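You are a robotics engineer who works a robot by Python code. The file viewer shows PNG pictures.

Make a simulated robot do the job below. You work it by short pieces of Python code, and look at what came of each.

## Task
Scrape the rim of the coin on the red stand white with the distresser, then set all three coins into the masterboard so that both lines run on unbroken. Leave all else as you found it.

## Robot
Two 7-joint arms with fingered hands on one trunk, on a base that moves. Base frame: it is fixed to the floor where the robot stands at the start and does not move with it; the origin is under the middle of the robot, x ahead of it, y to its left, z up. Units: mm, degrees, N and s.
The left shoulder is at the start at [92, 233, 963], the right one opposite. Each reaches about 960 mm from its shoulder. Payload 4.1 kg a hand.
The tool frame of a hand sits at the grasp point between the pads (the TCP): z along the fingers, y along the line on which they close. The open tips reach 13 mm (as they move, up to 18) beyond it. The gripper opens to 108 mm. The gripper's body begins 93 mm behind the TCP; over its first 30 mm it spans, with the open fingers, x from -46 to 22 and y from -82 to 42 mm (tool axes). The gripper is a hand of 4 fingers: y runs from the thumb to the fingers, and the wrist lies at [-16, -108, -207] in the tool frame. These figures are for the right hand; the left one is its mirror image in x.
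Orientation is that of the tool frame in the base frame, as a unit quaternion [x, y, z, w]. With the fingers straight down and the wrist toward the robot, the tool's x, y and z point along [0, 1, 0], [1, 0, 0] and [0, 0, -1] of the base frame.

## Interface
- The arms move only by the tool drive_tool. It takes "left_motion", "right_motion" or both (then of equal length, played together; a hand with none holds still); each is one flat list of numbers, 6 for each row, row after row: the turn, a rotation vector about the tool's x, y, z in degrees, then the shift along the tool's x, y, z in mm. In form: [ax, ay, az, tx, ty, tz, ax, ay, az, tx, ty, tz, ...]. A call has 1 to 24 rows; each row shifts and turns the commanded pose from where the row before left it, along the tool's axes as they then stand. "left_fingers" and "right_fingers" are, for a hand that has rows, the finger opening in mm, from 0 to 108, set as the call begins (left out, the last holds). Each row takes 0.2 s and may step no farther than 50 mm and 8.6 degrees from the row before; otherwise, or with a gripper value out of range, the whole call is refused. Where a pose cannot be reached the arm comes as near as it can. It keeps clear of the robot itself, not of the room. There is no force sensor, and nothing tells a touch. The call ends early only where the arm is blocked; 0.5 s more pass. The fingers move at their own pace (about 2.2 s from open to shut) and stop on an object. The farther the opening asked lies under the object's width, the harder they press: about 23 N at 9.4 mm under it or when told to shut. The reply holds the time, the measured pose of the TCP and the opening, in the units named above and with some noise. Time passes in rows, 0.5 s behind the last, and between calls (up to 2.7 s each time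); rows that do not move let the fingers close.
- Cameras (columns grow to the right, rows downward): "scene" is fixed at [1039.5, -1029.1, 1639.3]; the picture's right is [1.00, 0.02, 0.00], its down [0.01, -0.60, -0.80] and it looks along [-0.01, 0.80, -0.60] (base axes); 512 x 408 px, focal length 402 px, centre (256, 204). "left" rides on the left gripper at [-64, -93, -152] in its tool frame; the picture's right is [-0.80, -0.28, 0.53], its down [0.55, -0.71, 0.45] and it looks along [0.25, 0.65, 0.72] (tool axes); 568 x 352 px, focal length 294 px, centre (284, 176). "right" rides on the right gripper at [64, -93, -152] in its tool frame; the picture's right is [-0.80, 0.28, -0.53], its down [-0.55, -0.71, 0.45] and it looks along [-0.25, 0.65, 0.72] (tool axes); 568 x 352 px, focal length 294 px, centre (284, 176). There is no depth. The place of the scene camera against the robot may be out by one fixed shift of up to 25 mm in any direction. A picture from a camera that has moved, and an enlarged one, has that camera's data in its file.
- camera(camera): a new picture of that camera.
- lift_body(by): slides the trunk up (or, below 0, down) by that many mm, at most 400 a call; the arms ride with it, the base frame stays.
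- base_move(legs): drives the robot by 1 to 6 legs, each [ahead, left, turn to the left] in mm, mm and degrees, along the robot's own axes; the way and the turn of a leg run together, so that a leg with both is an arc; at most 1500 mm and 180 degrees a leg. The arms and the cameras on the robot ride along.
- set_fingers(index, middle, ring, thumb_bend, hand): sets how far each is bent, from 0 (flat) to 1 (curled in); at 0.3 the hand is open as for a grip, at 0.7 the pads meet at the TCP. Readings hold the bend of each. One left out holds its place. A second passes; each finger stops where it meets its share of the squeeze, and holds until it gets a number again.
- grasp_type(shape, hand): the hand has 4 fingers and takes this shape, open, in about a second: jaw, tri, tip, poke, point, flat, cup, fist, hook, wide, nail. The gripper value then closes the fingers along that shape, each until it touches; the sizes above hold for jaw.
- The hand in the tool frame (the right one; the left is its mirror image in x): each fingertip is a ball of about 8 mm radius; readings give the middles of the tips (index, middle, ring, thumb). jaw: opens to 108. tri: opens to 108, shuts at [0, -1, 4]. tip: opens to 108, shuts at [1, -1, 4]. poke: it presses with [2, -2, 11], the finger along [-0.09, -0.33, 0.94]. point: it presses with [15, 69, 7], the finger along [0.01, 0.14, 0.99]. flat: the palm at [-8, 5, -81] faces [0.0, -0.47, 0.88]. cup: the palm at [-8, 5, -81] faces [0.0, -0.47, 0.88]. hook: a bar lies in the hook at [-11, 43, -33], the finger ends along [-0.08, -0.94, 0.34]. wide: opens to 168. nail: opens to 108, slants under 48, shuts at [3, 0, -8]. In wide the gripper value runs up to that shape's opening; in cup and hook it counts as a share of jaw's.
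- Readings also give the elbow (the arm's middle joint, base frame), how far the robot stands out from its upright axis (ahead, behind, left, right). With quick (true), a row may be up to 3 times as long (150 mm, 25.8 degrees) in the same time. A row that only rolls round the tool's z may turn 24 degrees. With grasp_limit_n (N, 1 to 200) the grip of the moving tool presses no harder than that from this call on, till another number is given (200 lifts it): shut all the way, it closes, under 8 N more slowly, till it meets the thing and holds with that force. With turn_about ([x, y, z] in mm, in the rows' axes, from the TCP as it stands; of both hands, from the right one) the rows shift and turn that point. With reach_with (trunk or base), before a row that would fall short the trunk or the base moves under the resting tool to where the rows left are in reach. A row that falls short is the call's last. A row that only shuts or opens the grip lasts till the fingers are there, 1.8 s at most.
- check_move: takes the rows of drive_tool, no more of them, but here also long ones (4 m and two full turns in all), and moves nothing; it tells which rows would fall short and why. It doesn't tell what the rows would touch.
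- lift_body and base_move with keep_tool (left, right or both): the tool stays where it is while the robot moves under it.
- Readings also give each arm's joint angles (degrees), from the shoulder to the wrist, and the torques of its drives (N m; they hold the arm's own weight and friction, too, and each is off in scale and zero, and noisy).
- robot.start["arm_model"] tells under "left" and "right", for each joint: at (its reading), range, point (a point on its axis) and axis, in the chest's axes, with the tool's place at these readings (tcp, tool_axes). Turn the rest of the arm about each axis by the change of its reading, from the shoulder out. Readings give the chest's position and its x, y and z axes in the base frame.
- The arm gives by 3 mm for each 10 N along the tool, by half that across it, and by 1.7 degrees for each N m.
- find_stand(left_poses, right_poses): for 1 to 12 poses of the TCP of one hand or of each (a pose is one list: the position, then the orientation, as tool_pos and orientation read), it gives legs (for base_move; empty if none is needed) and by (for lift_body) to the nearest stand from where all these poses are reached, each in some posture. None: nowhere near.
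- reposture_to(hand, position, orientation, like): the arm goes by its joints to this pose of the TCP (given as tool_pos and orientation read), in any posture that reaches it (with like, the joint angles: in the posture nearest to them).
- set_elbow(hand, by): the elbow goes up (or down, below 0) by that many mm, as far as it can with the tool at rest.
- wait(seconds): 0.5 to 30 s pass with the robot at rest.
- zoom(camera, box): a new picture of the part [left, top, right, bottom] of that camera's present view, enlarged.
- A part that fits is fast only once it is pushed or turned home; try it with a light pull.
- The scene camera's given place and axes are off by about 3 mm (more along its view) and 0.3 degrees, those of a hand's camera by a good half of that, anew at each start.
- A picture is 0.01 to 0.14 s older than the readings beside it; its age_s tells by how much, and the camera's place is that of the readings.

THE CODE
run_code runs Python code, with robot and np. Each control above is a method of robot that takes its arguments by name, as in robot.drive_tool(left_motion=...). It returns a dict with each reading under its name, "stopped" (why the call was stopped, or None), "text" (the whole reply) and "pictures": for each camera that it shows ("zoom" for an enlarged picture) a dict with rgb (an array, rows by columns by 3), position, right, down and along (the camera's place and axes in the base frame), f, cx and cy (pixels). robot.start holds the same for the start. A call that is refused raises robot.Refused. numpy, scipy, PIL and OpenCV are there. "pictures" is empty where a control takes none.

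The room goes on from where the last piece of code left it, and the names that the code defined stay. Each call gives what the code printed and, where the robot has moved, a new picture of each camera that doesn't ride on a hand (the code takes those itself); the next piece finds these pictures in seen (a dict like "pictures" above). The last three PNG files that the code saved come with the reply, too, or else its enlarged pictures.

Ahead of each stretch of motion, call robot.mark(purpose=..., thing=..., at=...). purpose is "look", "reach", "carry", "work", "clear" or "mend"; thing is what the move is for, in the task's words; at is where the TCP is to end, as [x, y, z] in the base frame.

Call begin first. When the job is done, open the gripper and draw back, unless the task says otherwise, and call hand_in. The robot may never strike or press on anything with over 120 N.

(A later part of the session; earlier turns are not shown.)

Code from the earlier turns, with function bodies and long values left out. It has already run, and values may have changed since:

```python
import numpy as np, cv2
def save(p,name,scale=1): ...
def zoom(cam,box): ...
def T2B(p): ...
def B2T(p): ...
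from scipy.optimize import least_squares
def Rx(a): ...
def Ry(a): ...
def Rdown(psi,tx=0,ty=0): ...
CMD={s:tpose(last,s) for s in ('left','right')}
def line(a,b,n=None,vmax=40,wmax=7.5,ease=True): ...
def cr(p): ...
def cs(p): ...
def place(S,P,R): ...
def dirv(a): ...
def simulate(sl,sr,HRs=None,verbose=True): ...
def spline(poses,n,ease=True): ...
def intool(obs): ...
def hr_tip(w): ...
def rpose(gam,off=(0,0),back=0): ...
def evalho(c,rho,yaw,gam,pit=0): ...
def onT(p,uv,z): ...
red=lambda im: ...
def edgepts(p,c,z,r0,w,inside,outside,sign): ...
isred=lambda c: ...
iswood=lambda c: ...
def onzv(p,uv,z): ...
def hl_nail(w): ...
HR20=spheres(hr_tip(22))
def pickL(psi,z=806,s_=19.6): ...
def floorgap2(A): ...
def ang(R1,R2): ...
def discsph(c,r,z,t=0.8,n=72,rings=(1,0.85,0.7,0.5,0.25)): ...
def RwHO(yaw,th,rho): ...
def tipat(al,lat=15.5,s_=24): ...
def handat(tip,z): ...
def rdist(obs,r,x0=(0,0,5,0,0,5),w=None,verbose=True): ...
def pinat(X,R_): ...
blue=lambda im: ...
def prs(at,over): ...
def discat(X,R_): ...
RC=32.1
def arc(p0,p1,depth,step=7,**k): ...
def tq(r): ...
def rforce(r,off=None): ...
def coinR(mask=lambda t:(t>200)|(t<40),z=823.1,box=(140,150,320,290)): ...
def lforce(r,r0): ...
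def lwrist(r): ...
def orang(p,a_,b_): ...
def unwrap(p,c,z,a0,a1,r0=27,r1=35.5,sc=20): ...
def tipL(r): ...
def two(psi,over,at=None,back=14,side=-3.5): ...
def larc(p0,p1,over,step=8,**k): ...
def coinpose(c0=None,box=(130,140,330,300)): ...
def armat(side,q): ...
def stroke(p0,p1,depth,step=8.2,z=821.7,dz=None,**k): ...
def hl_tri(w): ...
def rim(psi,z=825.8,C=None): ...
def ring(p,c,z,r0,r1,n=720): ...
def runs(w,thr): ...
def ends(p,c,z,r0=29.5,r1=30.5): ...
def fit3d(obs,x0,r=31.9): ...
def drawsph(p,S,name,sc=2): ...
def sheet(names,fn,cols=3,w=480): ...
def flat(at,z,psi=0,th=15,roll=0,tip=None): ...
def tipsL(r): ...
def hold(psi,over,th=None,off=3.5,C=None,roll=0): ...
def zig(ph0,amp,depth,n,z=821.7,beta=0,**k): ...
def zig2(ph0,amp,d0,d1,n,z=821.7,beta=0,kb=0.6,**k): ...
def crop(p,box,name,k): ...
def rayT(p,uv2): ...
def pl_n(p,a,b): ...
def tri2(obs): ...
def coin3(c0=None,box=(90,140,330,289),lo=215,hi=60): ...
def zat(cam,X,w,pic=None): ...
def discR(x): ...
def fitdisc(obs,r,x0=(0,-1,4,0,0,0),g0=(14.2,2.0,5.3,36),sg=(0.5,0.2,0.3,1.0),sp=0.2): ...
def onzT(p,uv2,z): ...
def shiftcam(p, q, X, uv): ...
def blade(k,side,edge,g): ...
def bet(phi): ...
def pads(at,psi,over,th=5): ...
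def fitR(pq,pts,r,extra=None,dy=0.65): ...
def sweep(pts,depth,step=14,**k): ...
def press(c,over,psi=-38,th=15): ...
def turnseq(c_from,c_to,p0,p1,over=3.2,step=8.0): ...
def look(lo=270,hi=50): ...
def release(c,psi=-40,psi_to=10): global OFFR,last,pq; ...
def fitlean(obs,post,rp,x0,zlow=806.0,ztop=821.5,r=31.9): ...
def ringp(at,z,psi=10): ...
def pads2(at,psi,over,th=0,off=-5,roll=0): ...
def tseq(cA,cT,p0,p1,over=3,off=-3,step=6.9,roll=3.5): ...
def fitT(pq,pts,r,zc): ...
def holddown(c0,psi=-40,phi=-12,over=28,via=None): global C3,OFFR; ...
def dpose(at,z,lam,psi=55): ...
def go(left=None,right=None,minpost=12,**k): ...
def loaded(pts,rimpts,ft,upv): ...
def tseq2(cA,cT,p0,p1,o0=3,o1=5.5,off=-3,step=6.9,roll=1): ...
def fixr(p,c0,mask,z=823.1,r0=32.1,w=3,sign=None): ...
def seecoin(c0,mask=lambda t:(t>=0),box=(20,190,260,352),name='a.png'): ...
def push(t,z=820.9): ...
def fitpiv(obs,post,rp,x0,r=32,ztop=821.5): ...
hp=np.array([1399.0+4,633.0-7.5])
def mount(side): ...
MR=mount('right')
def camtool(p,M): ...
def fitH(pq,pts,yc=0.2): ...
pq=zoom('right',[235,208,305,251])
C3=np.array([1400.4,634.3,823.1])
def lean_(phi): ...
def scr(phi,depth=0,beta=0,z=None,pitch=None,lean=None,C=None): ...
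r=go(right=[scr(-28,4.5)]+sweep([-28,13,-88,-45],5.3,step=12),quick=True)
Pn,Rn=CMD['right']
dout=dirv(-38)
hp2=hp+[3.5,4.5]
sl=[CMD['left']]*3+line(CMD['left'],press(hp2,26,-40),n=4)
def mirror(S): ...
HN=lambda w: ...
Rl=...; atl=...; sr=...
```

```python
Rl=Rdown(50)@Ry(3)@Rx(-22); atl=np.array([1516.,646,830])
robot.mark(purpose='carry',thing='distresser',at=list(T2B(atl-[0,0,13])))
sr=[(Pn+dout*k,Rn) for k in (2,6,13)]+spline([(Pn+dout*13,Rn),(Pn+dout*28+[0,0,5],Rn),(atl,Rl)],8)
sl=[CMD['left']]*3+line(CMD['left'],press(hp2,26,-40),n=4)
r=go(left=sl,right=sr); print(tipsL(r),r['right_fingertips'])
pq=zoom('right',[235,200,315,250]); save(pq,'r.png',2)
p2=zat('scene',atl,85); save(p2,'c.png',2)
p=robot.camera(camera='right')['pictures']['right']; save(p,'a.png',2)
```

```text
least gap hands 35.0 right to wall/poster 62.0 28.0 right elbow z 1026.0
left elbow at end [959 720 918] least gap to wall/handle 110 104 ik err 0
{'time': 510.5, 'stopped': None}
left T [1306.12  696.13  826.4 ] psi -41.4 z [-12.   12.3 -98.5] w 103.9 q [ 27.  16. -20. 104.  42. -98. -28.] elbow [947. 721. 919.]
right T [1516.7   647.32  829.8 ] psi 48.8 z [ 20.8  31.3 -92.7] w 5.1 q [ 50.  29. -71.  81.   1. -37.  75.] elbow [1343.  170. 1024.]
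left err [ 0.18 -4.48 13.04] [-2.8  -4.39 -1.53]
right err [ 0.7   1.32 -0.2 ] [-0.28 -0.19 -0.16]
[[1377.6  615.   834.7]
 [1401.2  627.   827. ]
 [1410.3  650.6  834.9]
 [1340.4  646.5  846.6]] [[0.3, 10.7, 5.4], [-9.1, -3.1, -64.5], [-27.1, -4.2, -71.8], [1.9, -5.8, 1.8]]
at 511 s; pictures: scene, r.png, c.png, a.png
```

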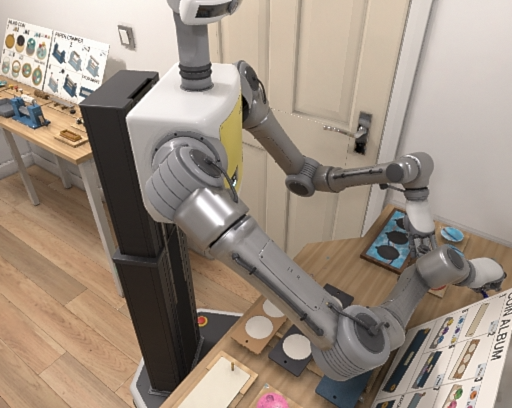

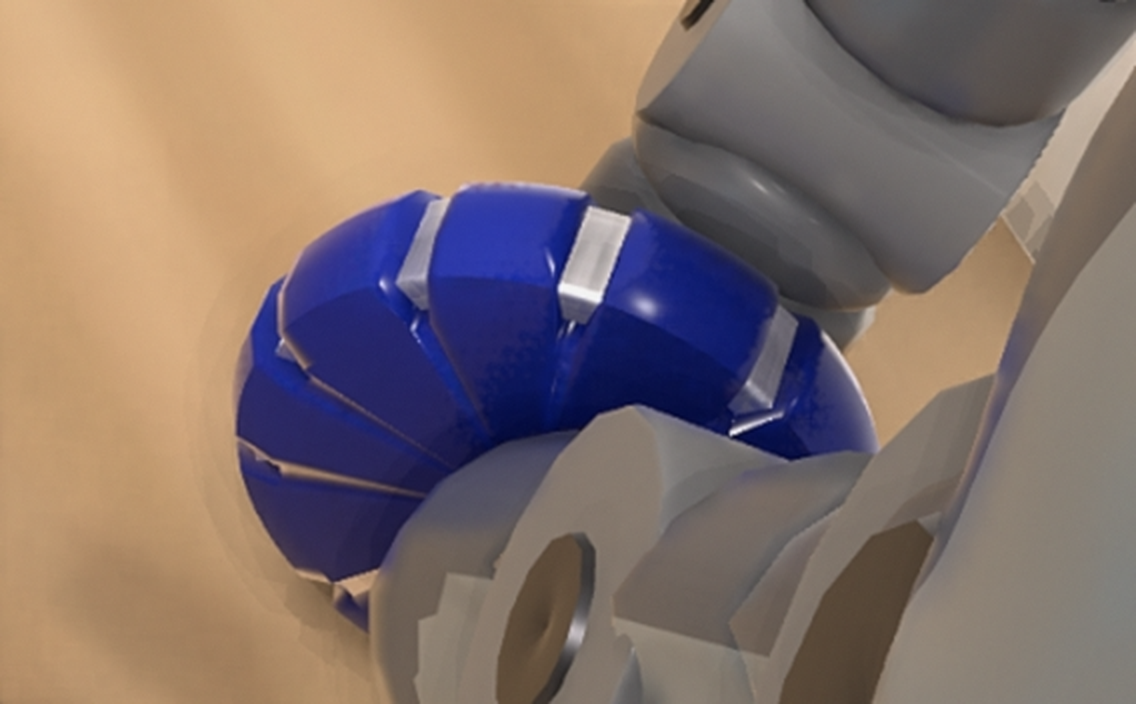

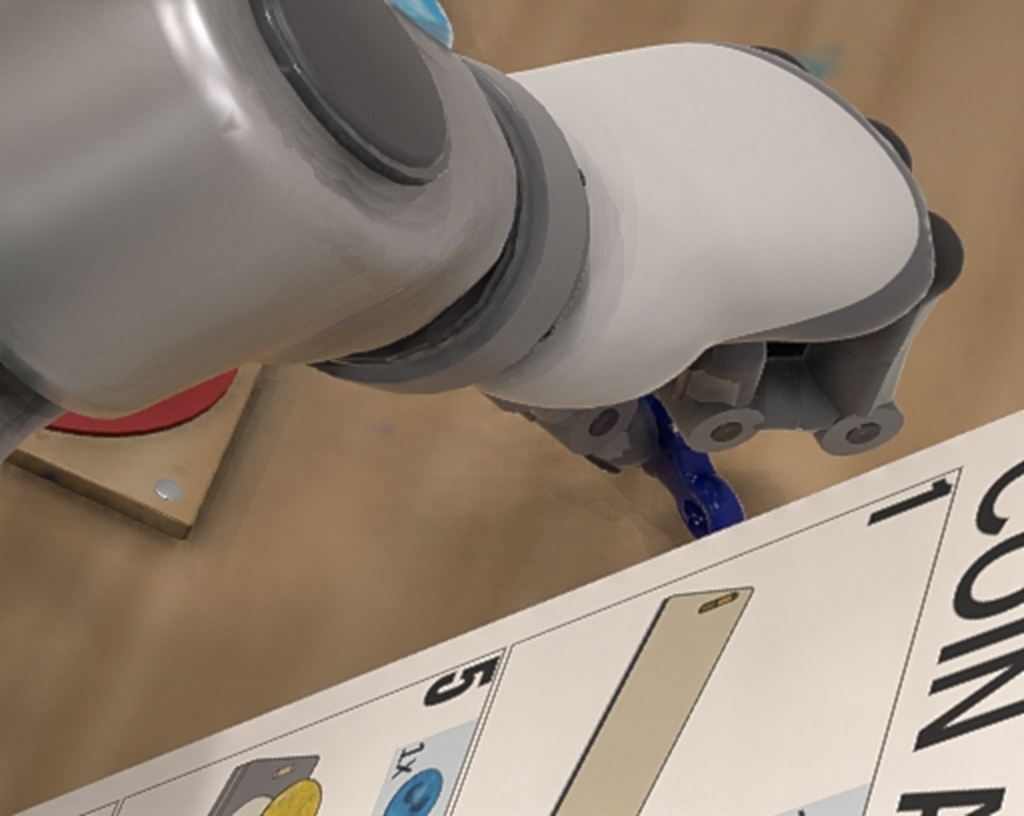

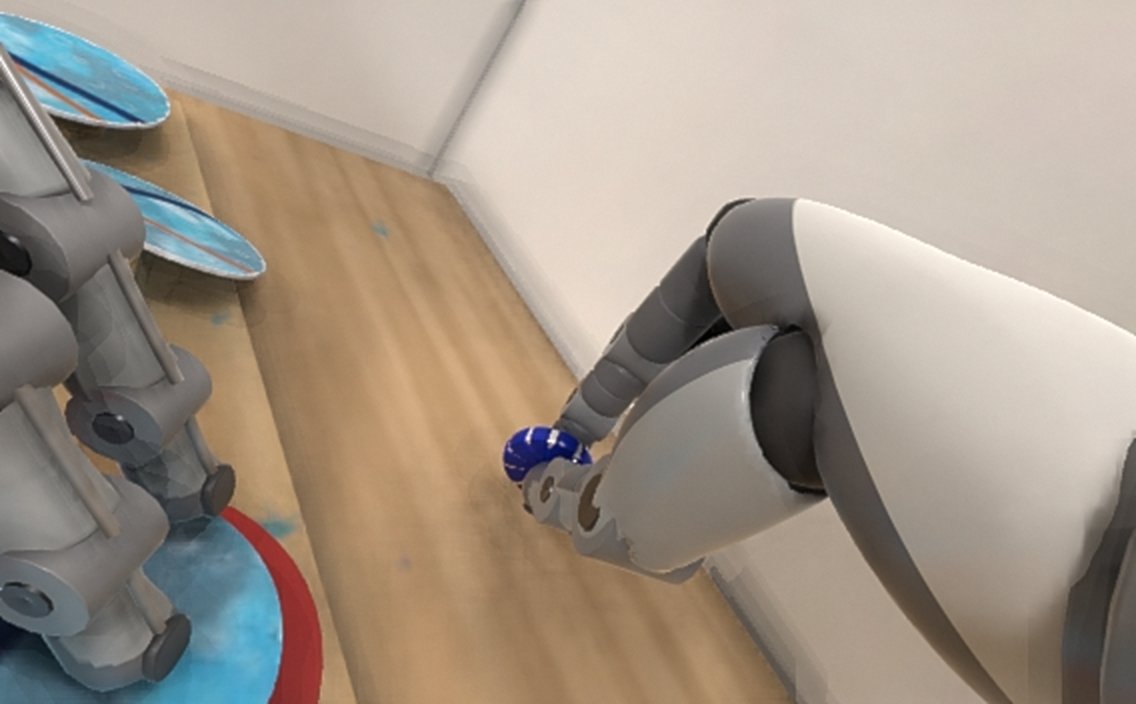

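```python
ptsN=[(2,1,1,(587,206)),(2,1,-1,(630,216)),(2,-1,1,(560,282)),(2,-1,-1,(604,291)),(3,1,1,(430,203)),(3,1,-1,(447,198)),(3,-1,1,(398,277)),(1,1,-1,(798,322)),(1,-1,-1,(771,406)),(4,-1,1,(277,350))]
nt,x=fitH(pq,ptsN,yc=3.0)
print(np.round(HR20[:,[1,2,3]][HR20[:,1]<-5][:24],0).tolist())
for pit in (-22,-28,-32):
    Rl=Rdown(50)@Ry(3)@Rx(pit); cen=x[:3]+[1.2,0,2.2]; ax=Rl@discR(x)[:,1]; tilt=np.degrees(np.arcsin(ax[2]))
    zc=800+15.2*np.cos(np.radians(tilt))+2*np.sin(np.radians(tilt)); P_=np.array([1516,646,zc])-Rl@cen
    S=place(HR20,P_,Rl); print(pit,'tilt',tilt.round(1),'TCP',P_.round(1),'lowest',(S[:,2]-S[:,3]).min().round(1),simulate([CMD['left']],line(CMD['right'],(P_,Rl)),HR20,verbose=False)[-1].round())
```

```text
centre [2.2 3.3 2.8] tilts [10.3  6.2  9. ] notch [15.7  4.4  5.1] normal [0.98 0.08 0.16] res 4.6
[[-30.0, -103.0, 14.0], [-31.0, -97.0, 14.0], [-32.0, -90.0, 14.0], [-33.0, -84.0, 14.0], [-34.0, -78.0, 14.0], [-35.0, -71.0, 14.0], [-36.0, -65.0, 14.0], [-37.0, -58.0, 14.0], [-38.0, -52.0, 14.0], [-38.0, -52.0, 11.0], [-36.0, -45.0, 11.0], [-35.0, -39.0, 11.0], [-33.0, -32.0, 11.0], [-32.0, -26.0, 11.0], [-30.0, -19.0, 11.0], [-30.0, -19.0, 10.0], [-27.0, -14.0, 10.0], [-24.0, -8.0, 10.0], [-21.0, -2.0, 10.0], [-18.0, 3.0, 10.0], [-8.0, -112.0, 20.0], [-15.0, -117.0, 20.0], [-23.0, -121.0, 20.0], [-30.0, -126.0, 20.0]]
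-22 tilt 11.3 TCP [1515.6  640.   818.5] lowest 799.5 [  72.  110.  178.   63.   20.    0.    0.  720.  918. 1018.  -99.  -36.]
-28 tilt 17.2 TCP [1515.3  639.7  817.8] lowest 797.2 [ 67. 110. 178.  66.  14.   0.   0. 720. 918. 988. -99. -32.]
-32 tilt 21.2 TCP [1515.2  639.6  817.2] lowest 795.6 [ 65. 110. 178.  68.  10.   0.   0. 720. 918. 967. -99. -29.]
at 511 s; pictures: none, as the robot has not moved
```

```python
Rl=Rdown(50)@Ry(3)@Rx(-28); P_=np.array([1515.3,640.5,818.3])
r=go(right=line(CMD['right'],(P_,Rl),n=4))
robot.mark(purpose='clear',thing='distresser',at=list(T2B(P_+[0,0,7])))
sr=[(P_,Rl)]+line((P_,Rl),(P_+[0,0,7],Rdown(50)@Ry(1)@Rx(-12)),n=7,ease=False)
r=go(right=sr,rf=66); print(r['right_fingertips'])
pq=zoom('right',[215,190,335,300]); save(pq,'r.png',2)
p2=zat('scene',[1506,634,804],85); save(p2,'c.png',2)
```

```text
least gap hands 67.0 right to wall/poster 63.0 15.0 right elbow z 988.0
{'time': 511.8, 'stopped': None}
left T [1306.4   696.07  826.2 ] psi -41.3 z [-12.   12.3 -98.5] w 103.9 q [ 27.  15. -20. 104.  42. -98. -28.] elbow [947. 721. 919.]
right T [1515.71  642.75  818.8 ] psi 48.6 z [ 26.6  38.6 -88.3] w 5.2 q [ 44.  28. -67.  78. -13. -32.  80.] elbow [1319.  158.  994.]
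right err [0.41 2.25 0.5 ] [-0.23 -0.    0.13]
least gap hands 67.0 right to wall/poster 58.0 15.0 right elbow z 991.0
{'time': 518.7, 'stopped': None}
left T [1307.55  696.87  826.8 ] psi -40.8 z [-11.9  12.4 -98.5] w 103.9 q [ 27.  15. -20. 104.  42. -97. -28.] elbow [950. 718. 916.]
right T [1516.05  640.68  825.  ] psi 49.6 z [ 12.4  16.5 -97.8] w 69.2 q [ 58.  31. -78.  82.  19. -42.  69.] elbow [1369.  190. 1069.]
right err [ 0.75  0.18 -0.3 ] [-0.28 -0.16 -0.23]
[[0.0, 39.9, 3.8], [-9.0, -3.3, -50.6], [-27.8, -8.3, -59.7], [-4.8, -42.5, 2.9]]
at 519 s; pictures: scene, r.png, c.png
```

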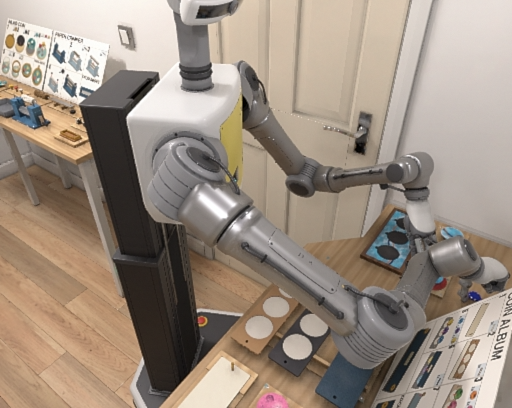

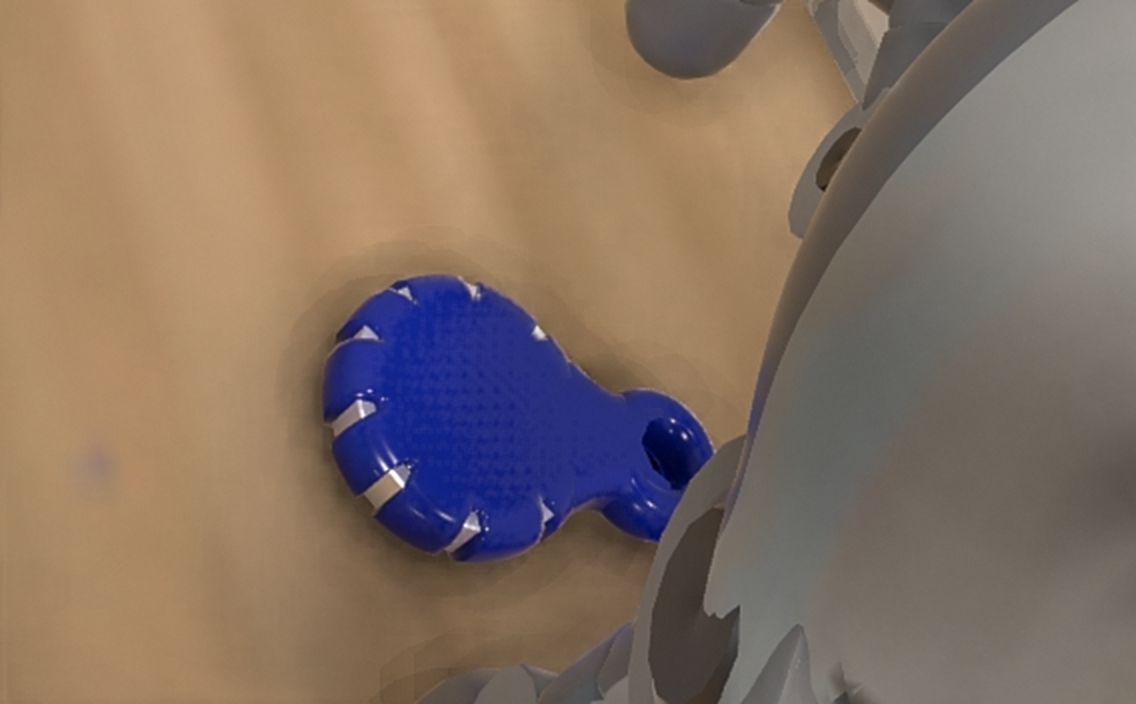

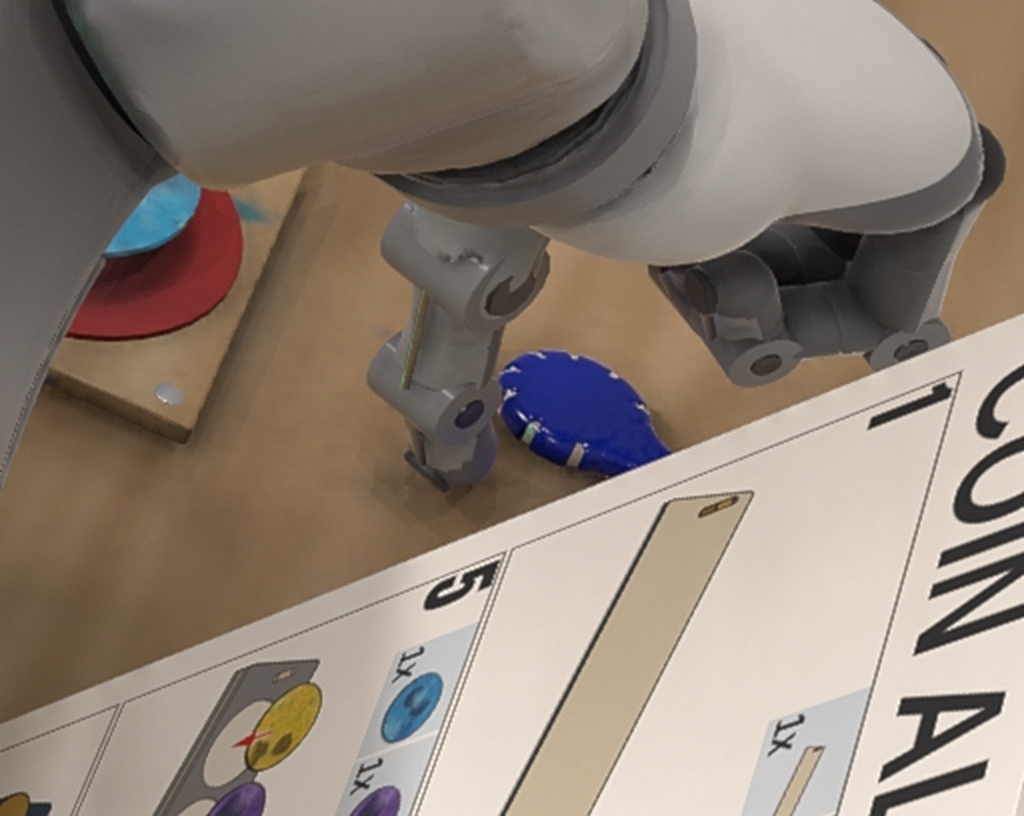

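```python
Q=np.array([onzT(cr(pq),uv,806.3) for uv in [(366,333),(404,293),(472,291),(540,332),(547,513),(473,520),(402,472),(366,406)]])
s=least_squares(lambda x:np.linalg.norm(Q[:,:2]-x[:2],axis=1)-x[2],[1510,634,13]); print(s.x,s.fun.round(1)); DCn=s.x[:2]
e=onzT(cr(pq),(675,452),806); print(e,np.linalg.norm(e[:2]-DCn),np.degrees(np.arctan2(*(e[:2]-DCn)[::-1])))
print(np.degrees(np.arctan2(*(Q[:,:2]-DCn).T[::-1])).round())
Q2=np.array([onzT(cs(p2),uv,806.3) for uv in [(541,355),(575,355),(503,397),(531,427),(578,450),(645,412)]]); s2=least_squares(lambda x:np.linalg.norm(Q2[:,:2]-x[:2],axis=1)-12.7,[1510,634]); print(s2.x)
for a,b in [((366,403),(334,430)),((404,470),(368,502)),((473,517),(450,550))]:
    A=onzT(cr(pq),a,806.3); d=rayT(cr(pq),b); o=B2T(cr(pq)['position']); t=(A[:2]-o[:2])@d[:2]/(d[:2]@d[:2]); print((o+t*d).round(1))
```

```text
[1511.23  640.7    13.27] [ 0.3  0.1 -0.3  0.1  0.2 -0.1 -0.2 -0. ]
[1534.99  630.67  806.  ] 25.7934617501524 -22.889723876931775
[ 138.  106.   67.   27.  -75. -116. -154.  173.]
[1510.99  639.71]
[1498.1  642.7  799.9]
[1499.8  635.1  798.9]
[1506.   628.   800.6]
at 519 s; pictures: none, as the robot has not moved
```

```python
DCn=np.array([1511.2,640.4]); Rn_=Rdown(30)
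def nailp(z,c=None,R_=None,mid=(2.5,-0.7,0)):
    R_=Rn_ if R_ is None else R_; c=DCn if c is None else c
    return np.r_[c[:2],z]-R_@np.array(mid),R_
robot.mark(purpose='reach',thing='distresser',at=list(T2B(nailp(801)[0])))
r=go(right=line(CMD['right'],nailp(826),n=4))
r=robot.grasp_type(hand='right',shape='nail'); last=r
r=go(right=[nailp(826)]*3+line(nailp(826),nailp(812),n=5),rf=42); print(r['right_fingertips'])
pq=zoom('right',[215,170,335,280]); save(pq,'r.png',2)
p2=zat('scene',[1506,634,804],85); save(p2,'c.png',2)
```

```text
least gap hands 56.0 right to wall/poster 52.0 44.0 right elbow z 1071.0
{'time': 520.2, 'stopped': None}
left T [1307.3   697.06  826.3 ] psi -40.8 z [-12.1  12.7 -98.4] w 103.9 q [ 27.  15. -20. 104.  42. -98. -28.] elbow [949. 718. 915.]
right T [1513.21  639.69  826.1 ] psi 30.0 z [   0.2   -0.2 -100. ] w 68.2 q [ 63.  25. -78.  78.  32. -63.  77.] elbow [1365.  238. 1084.]
right err [0.15 1.11 0.1 ] [-0.14 -0.09 -0.04]
least gap hands 52.0 right to wall/poster 52.0 62.0 right elbow z 1078.0
{'time': 524.5, 'stopped': None}
left T [1307.04  696.03  826.4 ] psi -40.8 z [-11.9  12.7 -98.5] w 103.9 q [ 27.  15. -20. 104.  42. -98. -28.] elbow [949. 718. 915.]
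right T [1513.24  639.11  813.1 ] psi 30.0 z [   0.3   -0.3 -100. ] w 42.1 q [ 62.  24. -78.  76.  31. -62.  77.] elbow [1359.  244. 1078.]
right err [0.19 0.53 1.1 ] [-0.16 -0.2  -0.04]
[[0.2, 28.8, -8.3], [-9.0, -3.3, -50.6], [-27.8, -8.3, -59.7], [-1.1, -29.0, -9.1]]
at 524 s; pictures: scene, r.png, c.png
```

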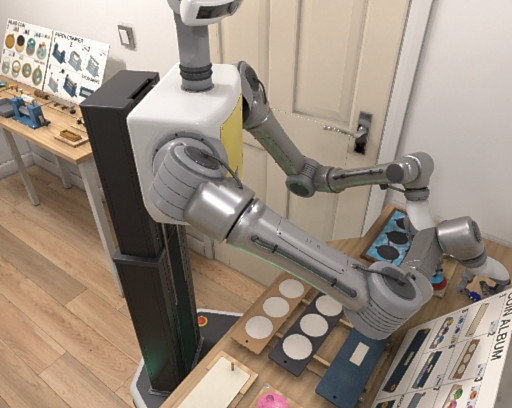

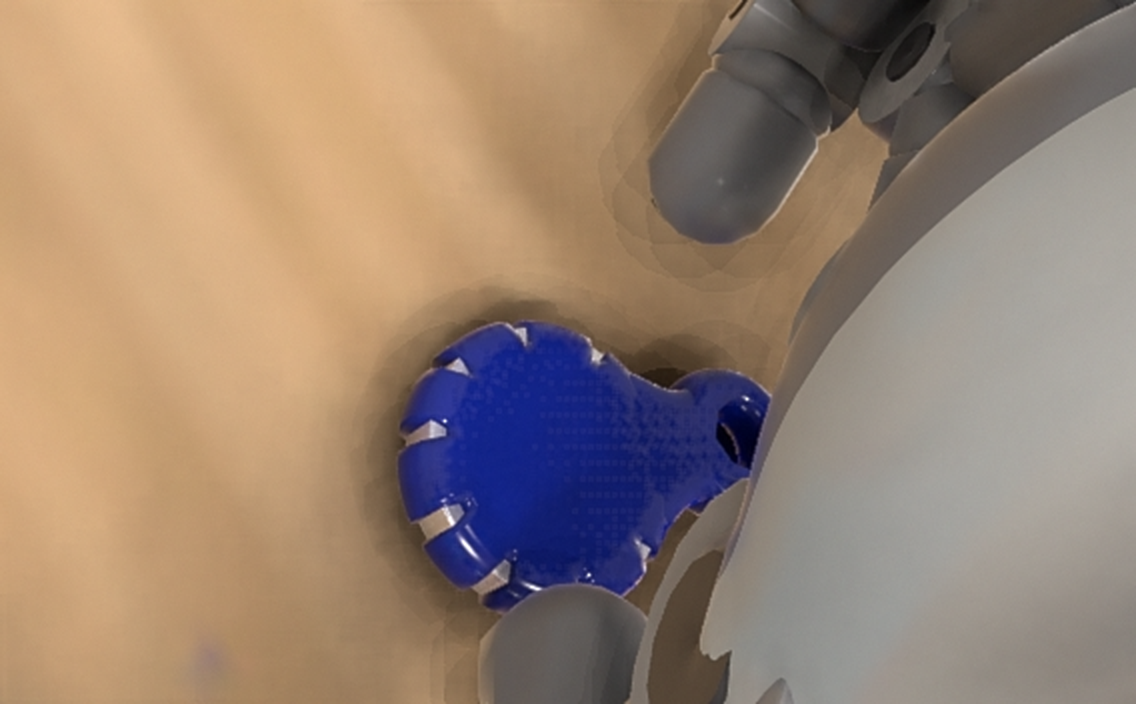

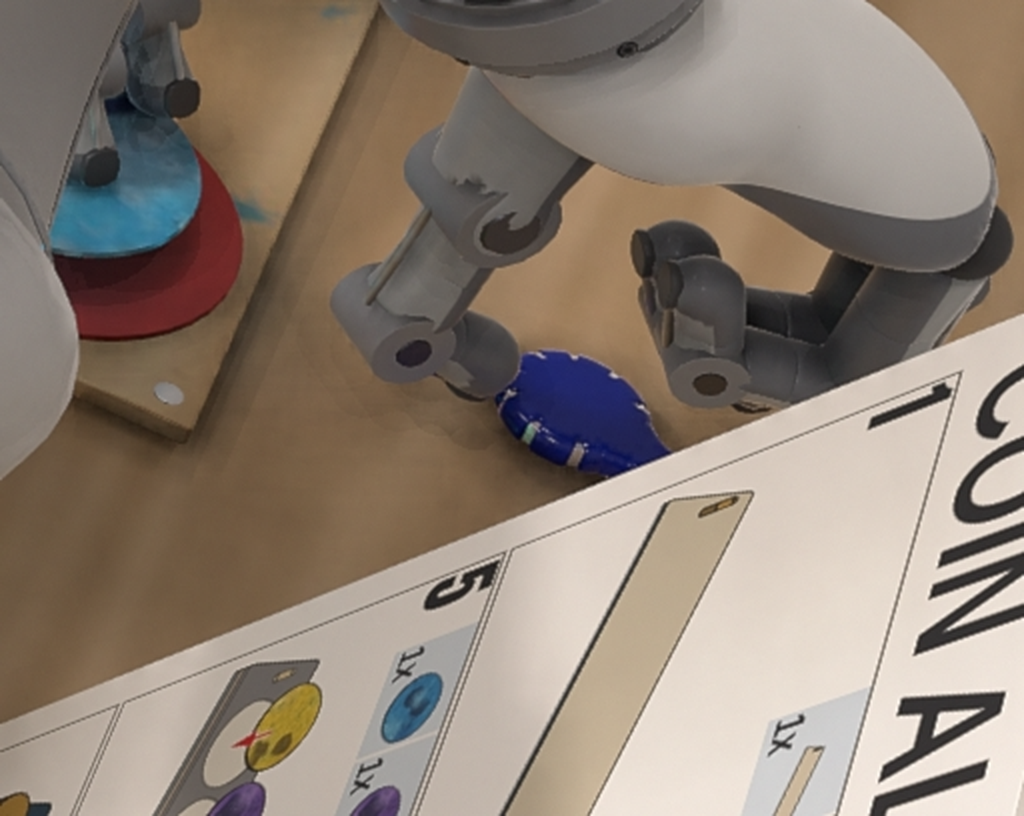

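```python
Q=np.array([onzT(cr(pq),uv,806.3) for uv in [(458,365),(521,333),(597,354),(642,548),(505,568),(454,511),(438,427)]])
s=least_squares(lambda x:np.linalg.norm(Q[:,:2]-x[:2],axis=1)-x[2],[1510,634,13]); print(s.x,s.fun.round(1)); DCn=(s.x[:2]+DCn)/2
M_=(0.8,-0.3,0)
r=go(right=line(CMD['right'],nailp(802,mid=M_),n=3)+[nailp(799.5,mid=M_),nailp(798.5,mid=M_)]); print(r['right_fingertips'])
r=go(right=[CMD['right']]*3,rf=0,grasp_limit_n=5); print(r['right_fingertips'])
pq=zoom('right',[215,170,335,280]); save(pq,'r.png',2)
p2=zat('scene',[1506,634,804],85); save(p2,'c.png',2)
```

```text
[1510.74  641.2    13.08] [ 0.2 -0.1  0.   0.  -0.   0.  -0.1]
least gap hands 41.0 right to wall/poster 53.0 60.0 right elbow z 1070.0
{'time': 526.0, 'stopped': None}
left T [1306.62  696.11  826.9 ] psi -40.8 z [-11.9  12.7 -98.5] w 103.9 q [ 27.  15. -20. 104.  42. -98. -28.] elbow [949. 718. 915.]
right T [1511.41  640.89  802.2 ] psi 30.0 z [   0.4    0.1 -100. ] w 42.0 q [ 61.  23. -78.  74.  30. -61.  77.] elbow [1356.  244. 1076.]
right err [-0.22  0.63  3.7 ] [ 0.06 -0.25  0.04]
[[0.7, 27.0, -8.2], [-9.0, -3.3, -50.6], [-27.8, -8.3, -59.7], [-1.1, -29.0, -9.1]]
least gap hands 41.0 right to wall/poster 54.0 60.0 right elbow z 1069.0
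{'time': 527.1, 'stopped': None}
left T [1306.84  696.14  826.6 ] psi -40.8 z [-11.9  12.7 -98.5] w 103.9 q [ 27.  15. -20. 104.  42. -98. -28.] elbow [949. 718. 915.]
right T [1511.34  642.05  799.5 ] psi 30.0 z [   0.6    0.1 -100. ] w 30.3 q [ 61.  23. -78.  74.  29. -61.  77.] elbow [1352.  241. 1073.]
right err [-0.29  1.8   1.  ] [ 0.04 -0.36  0.04]
[[0.7, 23.0, -9.9], [-8.9, -4.1, -51.5], [-27.8, -8.3, -59.7], [0.5, -21.9, -9.4]]
at 527 s; pictures: scene, r.png, c.png
```

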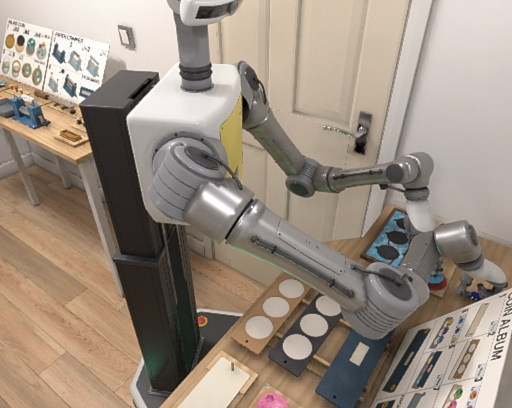

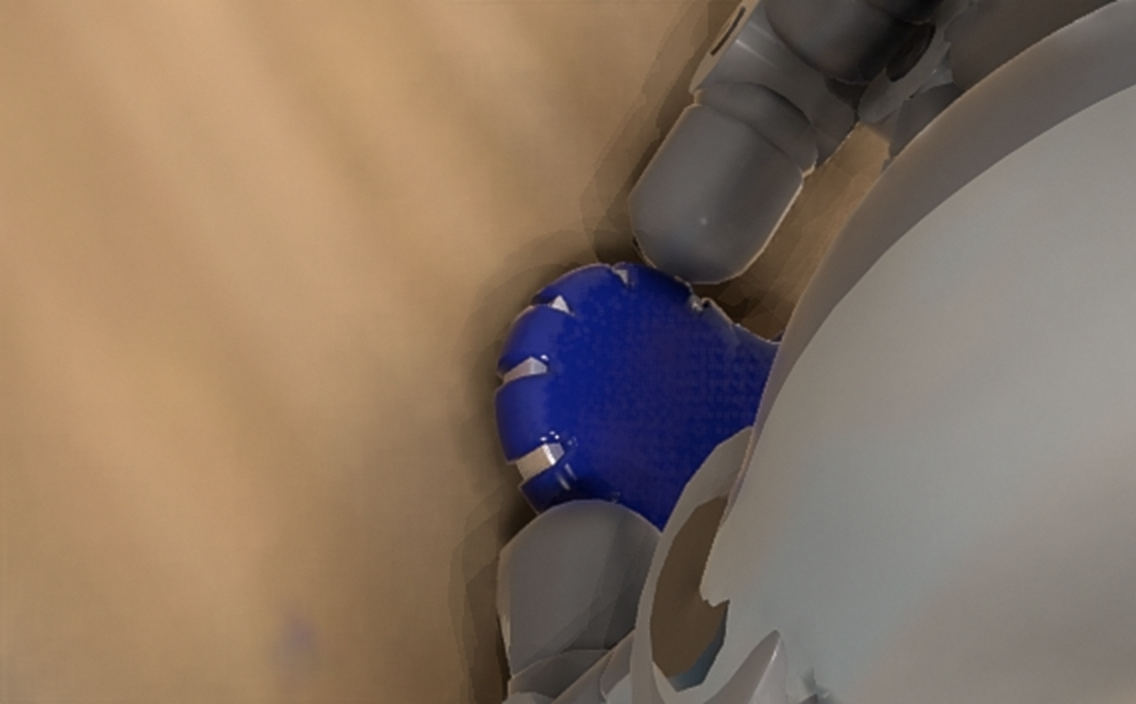

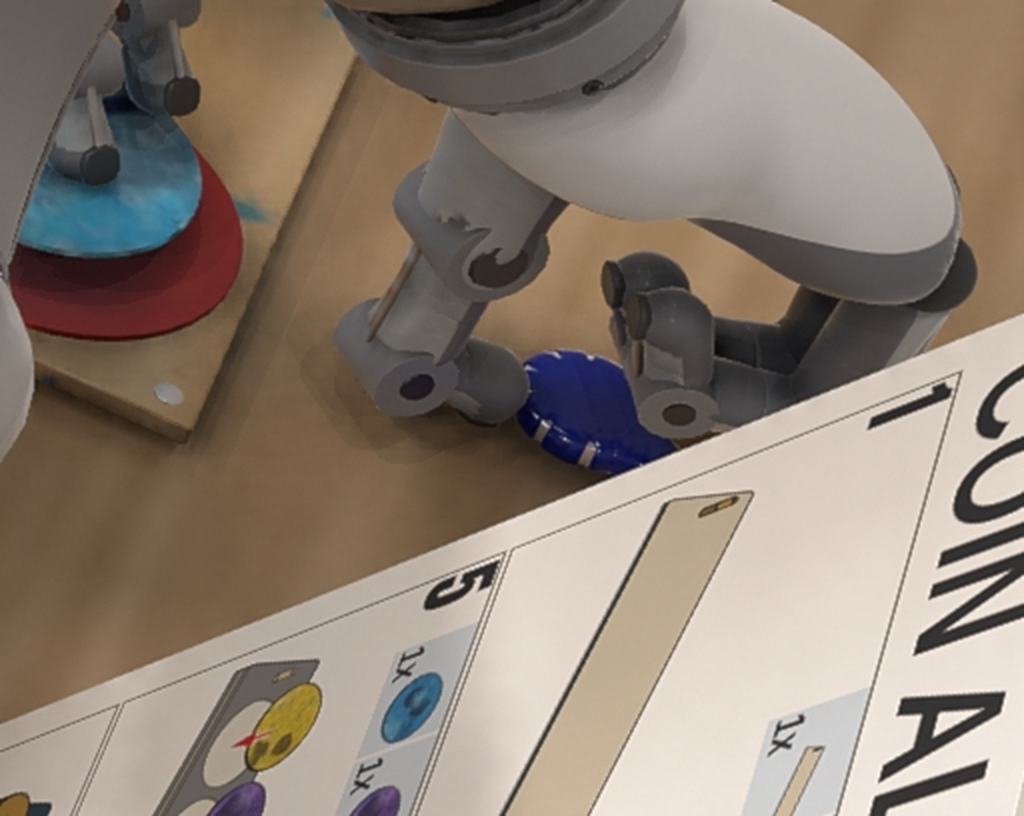

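```python
robot.mark(purpose='carry',thing='distresser',at=list(T2B(nailp(822,mid=M_)[0])))
r=go(right=[nailp(z_,mid=M_) for z_ in (802,808,815,821)]); print(r['right_fingertips'])
pq=zoom('right',[235,180,325,270]); save(pq,'r.png',2)
p2=zat('scene',[1506,634,824],85); save(p2,'c.png',2)
```

```text
least gap hands 43.0 right to wall/poster 54.0 61.0 right elbow z 1071.0
{'time': 528.3, 'stopped': None}
left T [1307.37  695.89  826.5 ] psi -40.8 z [-12.1  12.7 -98.4] w 103.9 q [ 28.  15. -20. 104.  42. -98. -28.] elbow [949. 718. 915.]
right T [1512.83  640.77  820.7 ] psi 30.0 z [   0.2   -0.2 -100. ] w 26.6 q [ 62.  24. -77.  77.  31. -63.  76.] elbow [1363.  240. 1078.]
right err [ 1.2   0.51 -0.3 ] [-0.14 -0.09  0.04]
[[0.8, 21.2, -6.7], [-8.2, -4.3, -58.3], [-26.9, -5.9, -68.1], [-0.3, -21.0, -9.5]]
at 528 s; pictures: scene, r.png, c.png
```

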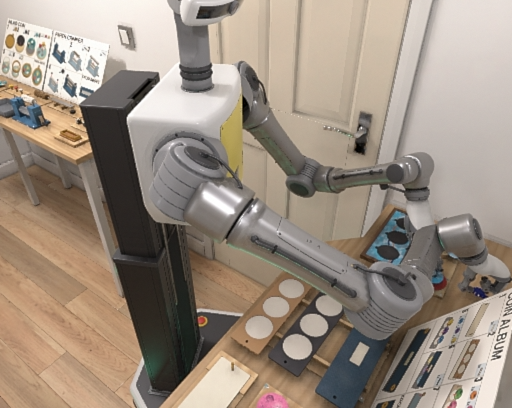

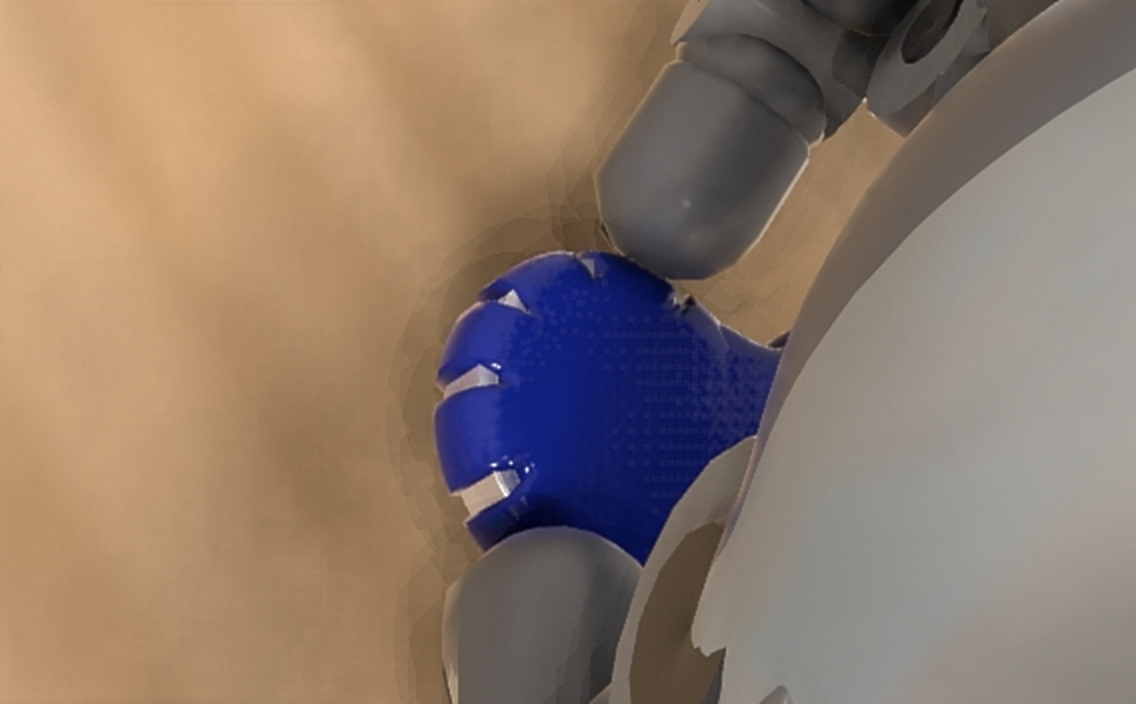

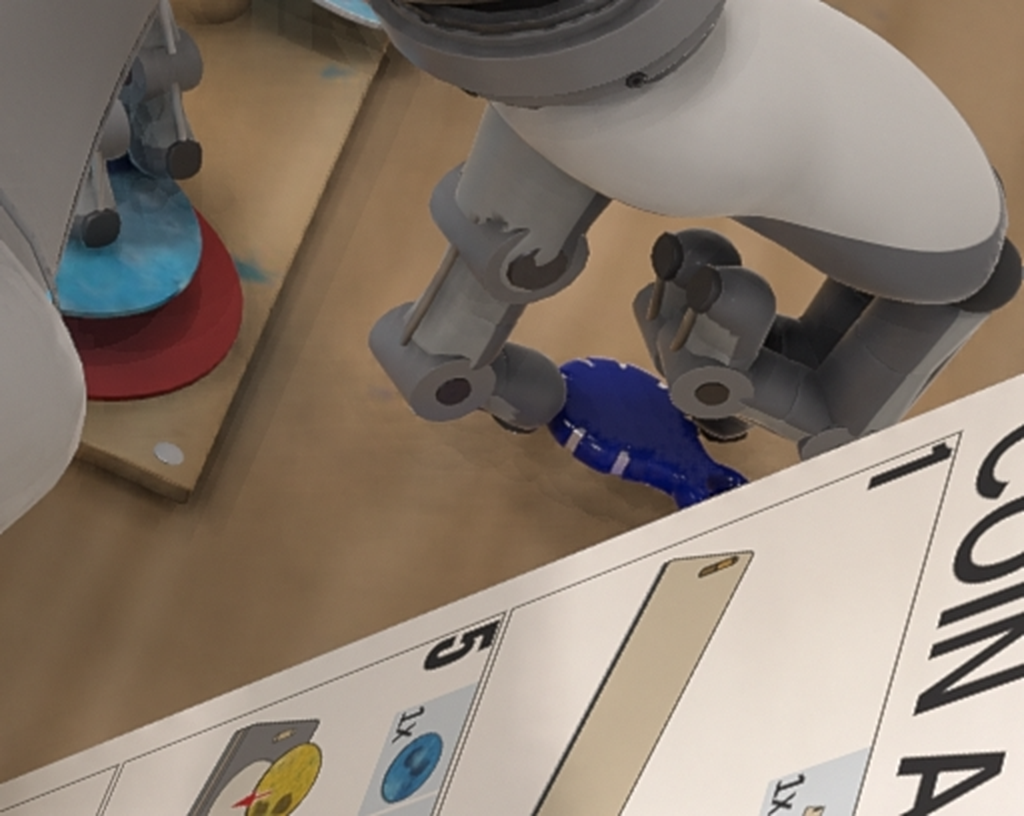

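```python
def onzH(p,uv2,z,M=MR):
    q=camtool(p,M); u,v=np.array(uv2)/2; d=q['along']+q['right']*(u-p['cx'])/p['f']+q['down']*(v-p['cy'])/p['f']; return q['position']+d*(z-q['position'][2])/d[2]
MR2=(np.array([64,-93,-152.]),MR[1])
for z_ in (-8,-6,-3):
    Q=np.array([onzH(pq,uv,z_,MR2) for uv in [(589,266),(511,299),(484,377),(503,478),(682,301)]])
    s=least_squares(lambda x:np.linalg.norm(Q[:,:2]-x[:2],axis=1)-13.1,[0,0]); print(z_,s.x.round(1),s.fun.round(1),np.degrees(np.arctan2(*(Q[:,:2]-s.x).T[::-1])).round())
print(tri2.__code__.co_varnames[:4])
DF=np.array([0.3,1.0,-3.5])
def fscr(phi,depth,psi=None,z=822.3,C=None,lean=0):
    C=C3 if C is None else C; psi=phi+90+bet(phi) if psi is None else psi
    R_=Rdown(psi)@Ry(lean); c=C+(RC+15.2-depth)*dirv(phi); c[2]=z
    return c-R_@DF,R_
C3=np.array([1398,631,823.1])
o=simulate([CMD['left']],[fscr(p,4) for p in (10,0,-20,-40,-60,-80,-95)],HN(28))
```

```text
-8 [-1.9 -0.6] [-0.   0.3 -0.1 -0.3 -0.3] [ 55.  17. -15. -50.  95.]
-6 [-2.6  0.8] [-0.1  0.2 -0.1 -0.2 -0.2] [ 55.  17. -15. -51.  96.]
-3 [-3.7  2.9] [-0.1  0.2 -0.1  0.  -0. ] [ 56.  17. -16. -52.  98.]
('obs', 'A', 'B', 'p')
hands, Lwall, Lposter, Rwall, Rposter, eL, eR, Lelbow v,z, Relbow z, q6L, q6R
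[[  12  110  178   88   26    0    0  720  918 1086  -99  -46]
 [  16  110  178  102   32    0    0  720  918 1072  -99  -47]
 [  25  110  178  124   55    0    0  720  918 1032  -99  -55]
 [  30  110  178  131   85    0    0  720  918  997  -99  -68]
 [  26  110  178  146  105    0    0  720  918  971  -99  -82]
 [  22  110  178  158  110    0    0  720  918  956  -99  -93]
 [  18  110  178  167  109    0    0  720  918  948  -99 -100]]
at 528 s; pictures: none, as the robot has not moved
```

```python
DF=np.array([0,0,-2.5]); HR20_=HR20; HR20=HN(28)
robot.mark(purpose='reach',thing='rim of the coin on the red stand',at=list(T2B(fscr(-40,-7)[0])))
r=go(right=[CMD['right']]*2,rf=0,grasp_limit_n=12); print(r['right_fingertips'])
if r['right_gripper_width']>22:
    r=go(right=spline([CMD['right'],(np.array([1485,612,824.]),Rdown(42)),fscr(-40,-22),fscr(-40,-7)],8)); print(r['right_fingertips']); OFFR=tq(r)
    c=seecoin((1398,631),box=(90,140,330,289),mask=lambda t:(t>170)|(t<40))
pq=zoom('right',[225,185,315,265]); save(pq,'r.png',2)
p2=zat('scene',[1430,600,822],85); save(p2,'c.png',2)
```

```text
least gap hands 53.0 right to wall/poster 54.0 66.0 right elbow z 1079.0
{'time': 529.2, 'stopped': None}
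left T [1307.32  695.98  826.5 ] psi -40.8 z [-11.9  12.7 -98.5] w 103.9 q [ 27.  15. -20. 104.  42. -98. -28.] elbow [949. 718. 915.]
right T [1512.94  640.97  820.8 ] psi 30.0 z [   0.2   -0.2 -100. ] w 26.2 q [ 62.  24. -77.  77.  31. -63.  76.] elbow [1363.  240. 1078.]
right err [ 1.31  0.71 -0.2 ] [-0.14 -0.09  0.04]
[[1.9, 20.8, -8.3], [-9.6, -3.3, -60.9], [-26.9, -4.6, -68.0], [-0.3, -20.3, -9.2]]
least gap hands 39.0 right to wall/poster 57.0 62.0 right elbow z 1080.0
{'time': 531.3, 'stopped': None}
left T [1307.51  695.87  826.7 ] psi -40.7 z [-12.   12.5 -98.5] w 103.9 q [ 27.  15. -20. 104.  42. -98. -28.] elbow [949. 718. 915.]
right T [1438.62  596.2   819.7 ] psi 49.9 z [   0.2   -0.4 -100. ] w 0.0 q [ 59.  34. -81.  97.  30. -58.  68.] elbow [1379.  168. 1085.]
right err [-0.97  0.11 -0.1 ] [-0.23 -0.1  -0.13]
[[2.8, 6.4, -6.5], [-9.5, -3.5, -51.0], [-26.6, -7.6, -60.4], [2.6, -7.3, -8.6]]
[1396.42  632.81] 0.1 59 {'orange': [(256.1, 5.5)], 'blue': [(175.0, 1.5), (183.0, 3.5), (229.2, 9.5)]}
at 531 s; pictures: scene, a.png, r.png, c.png
```

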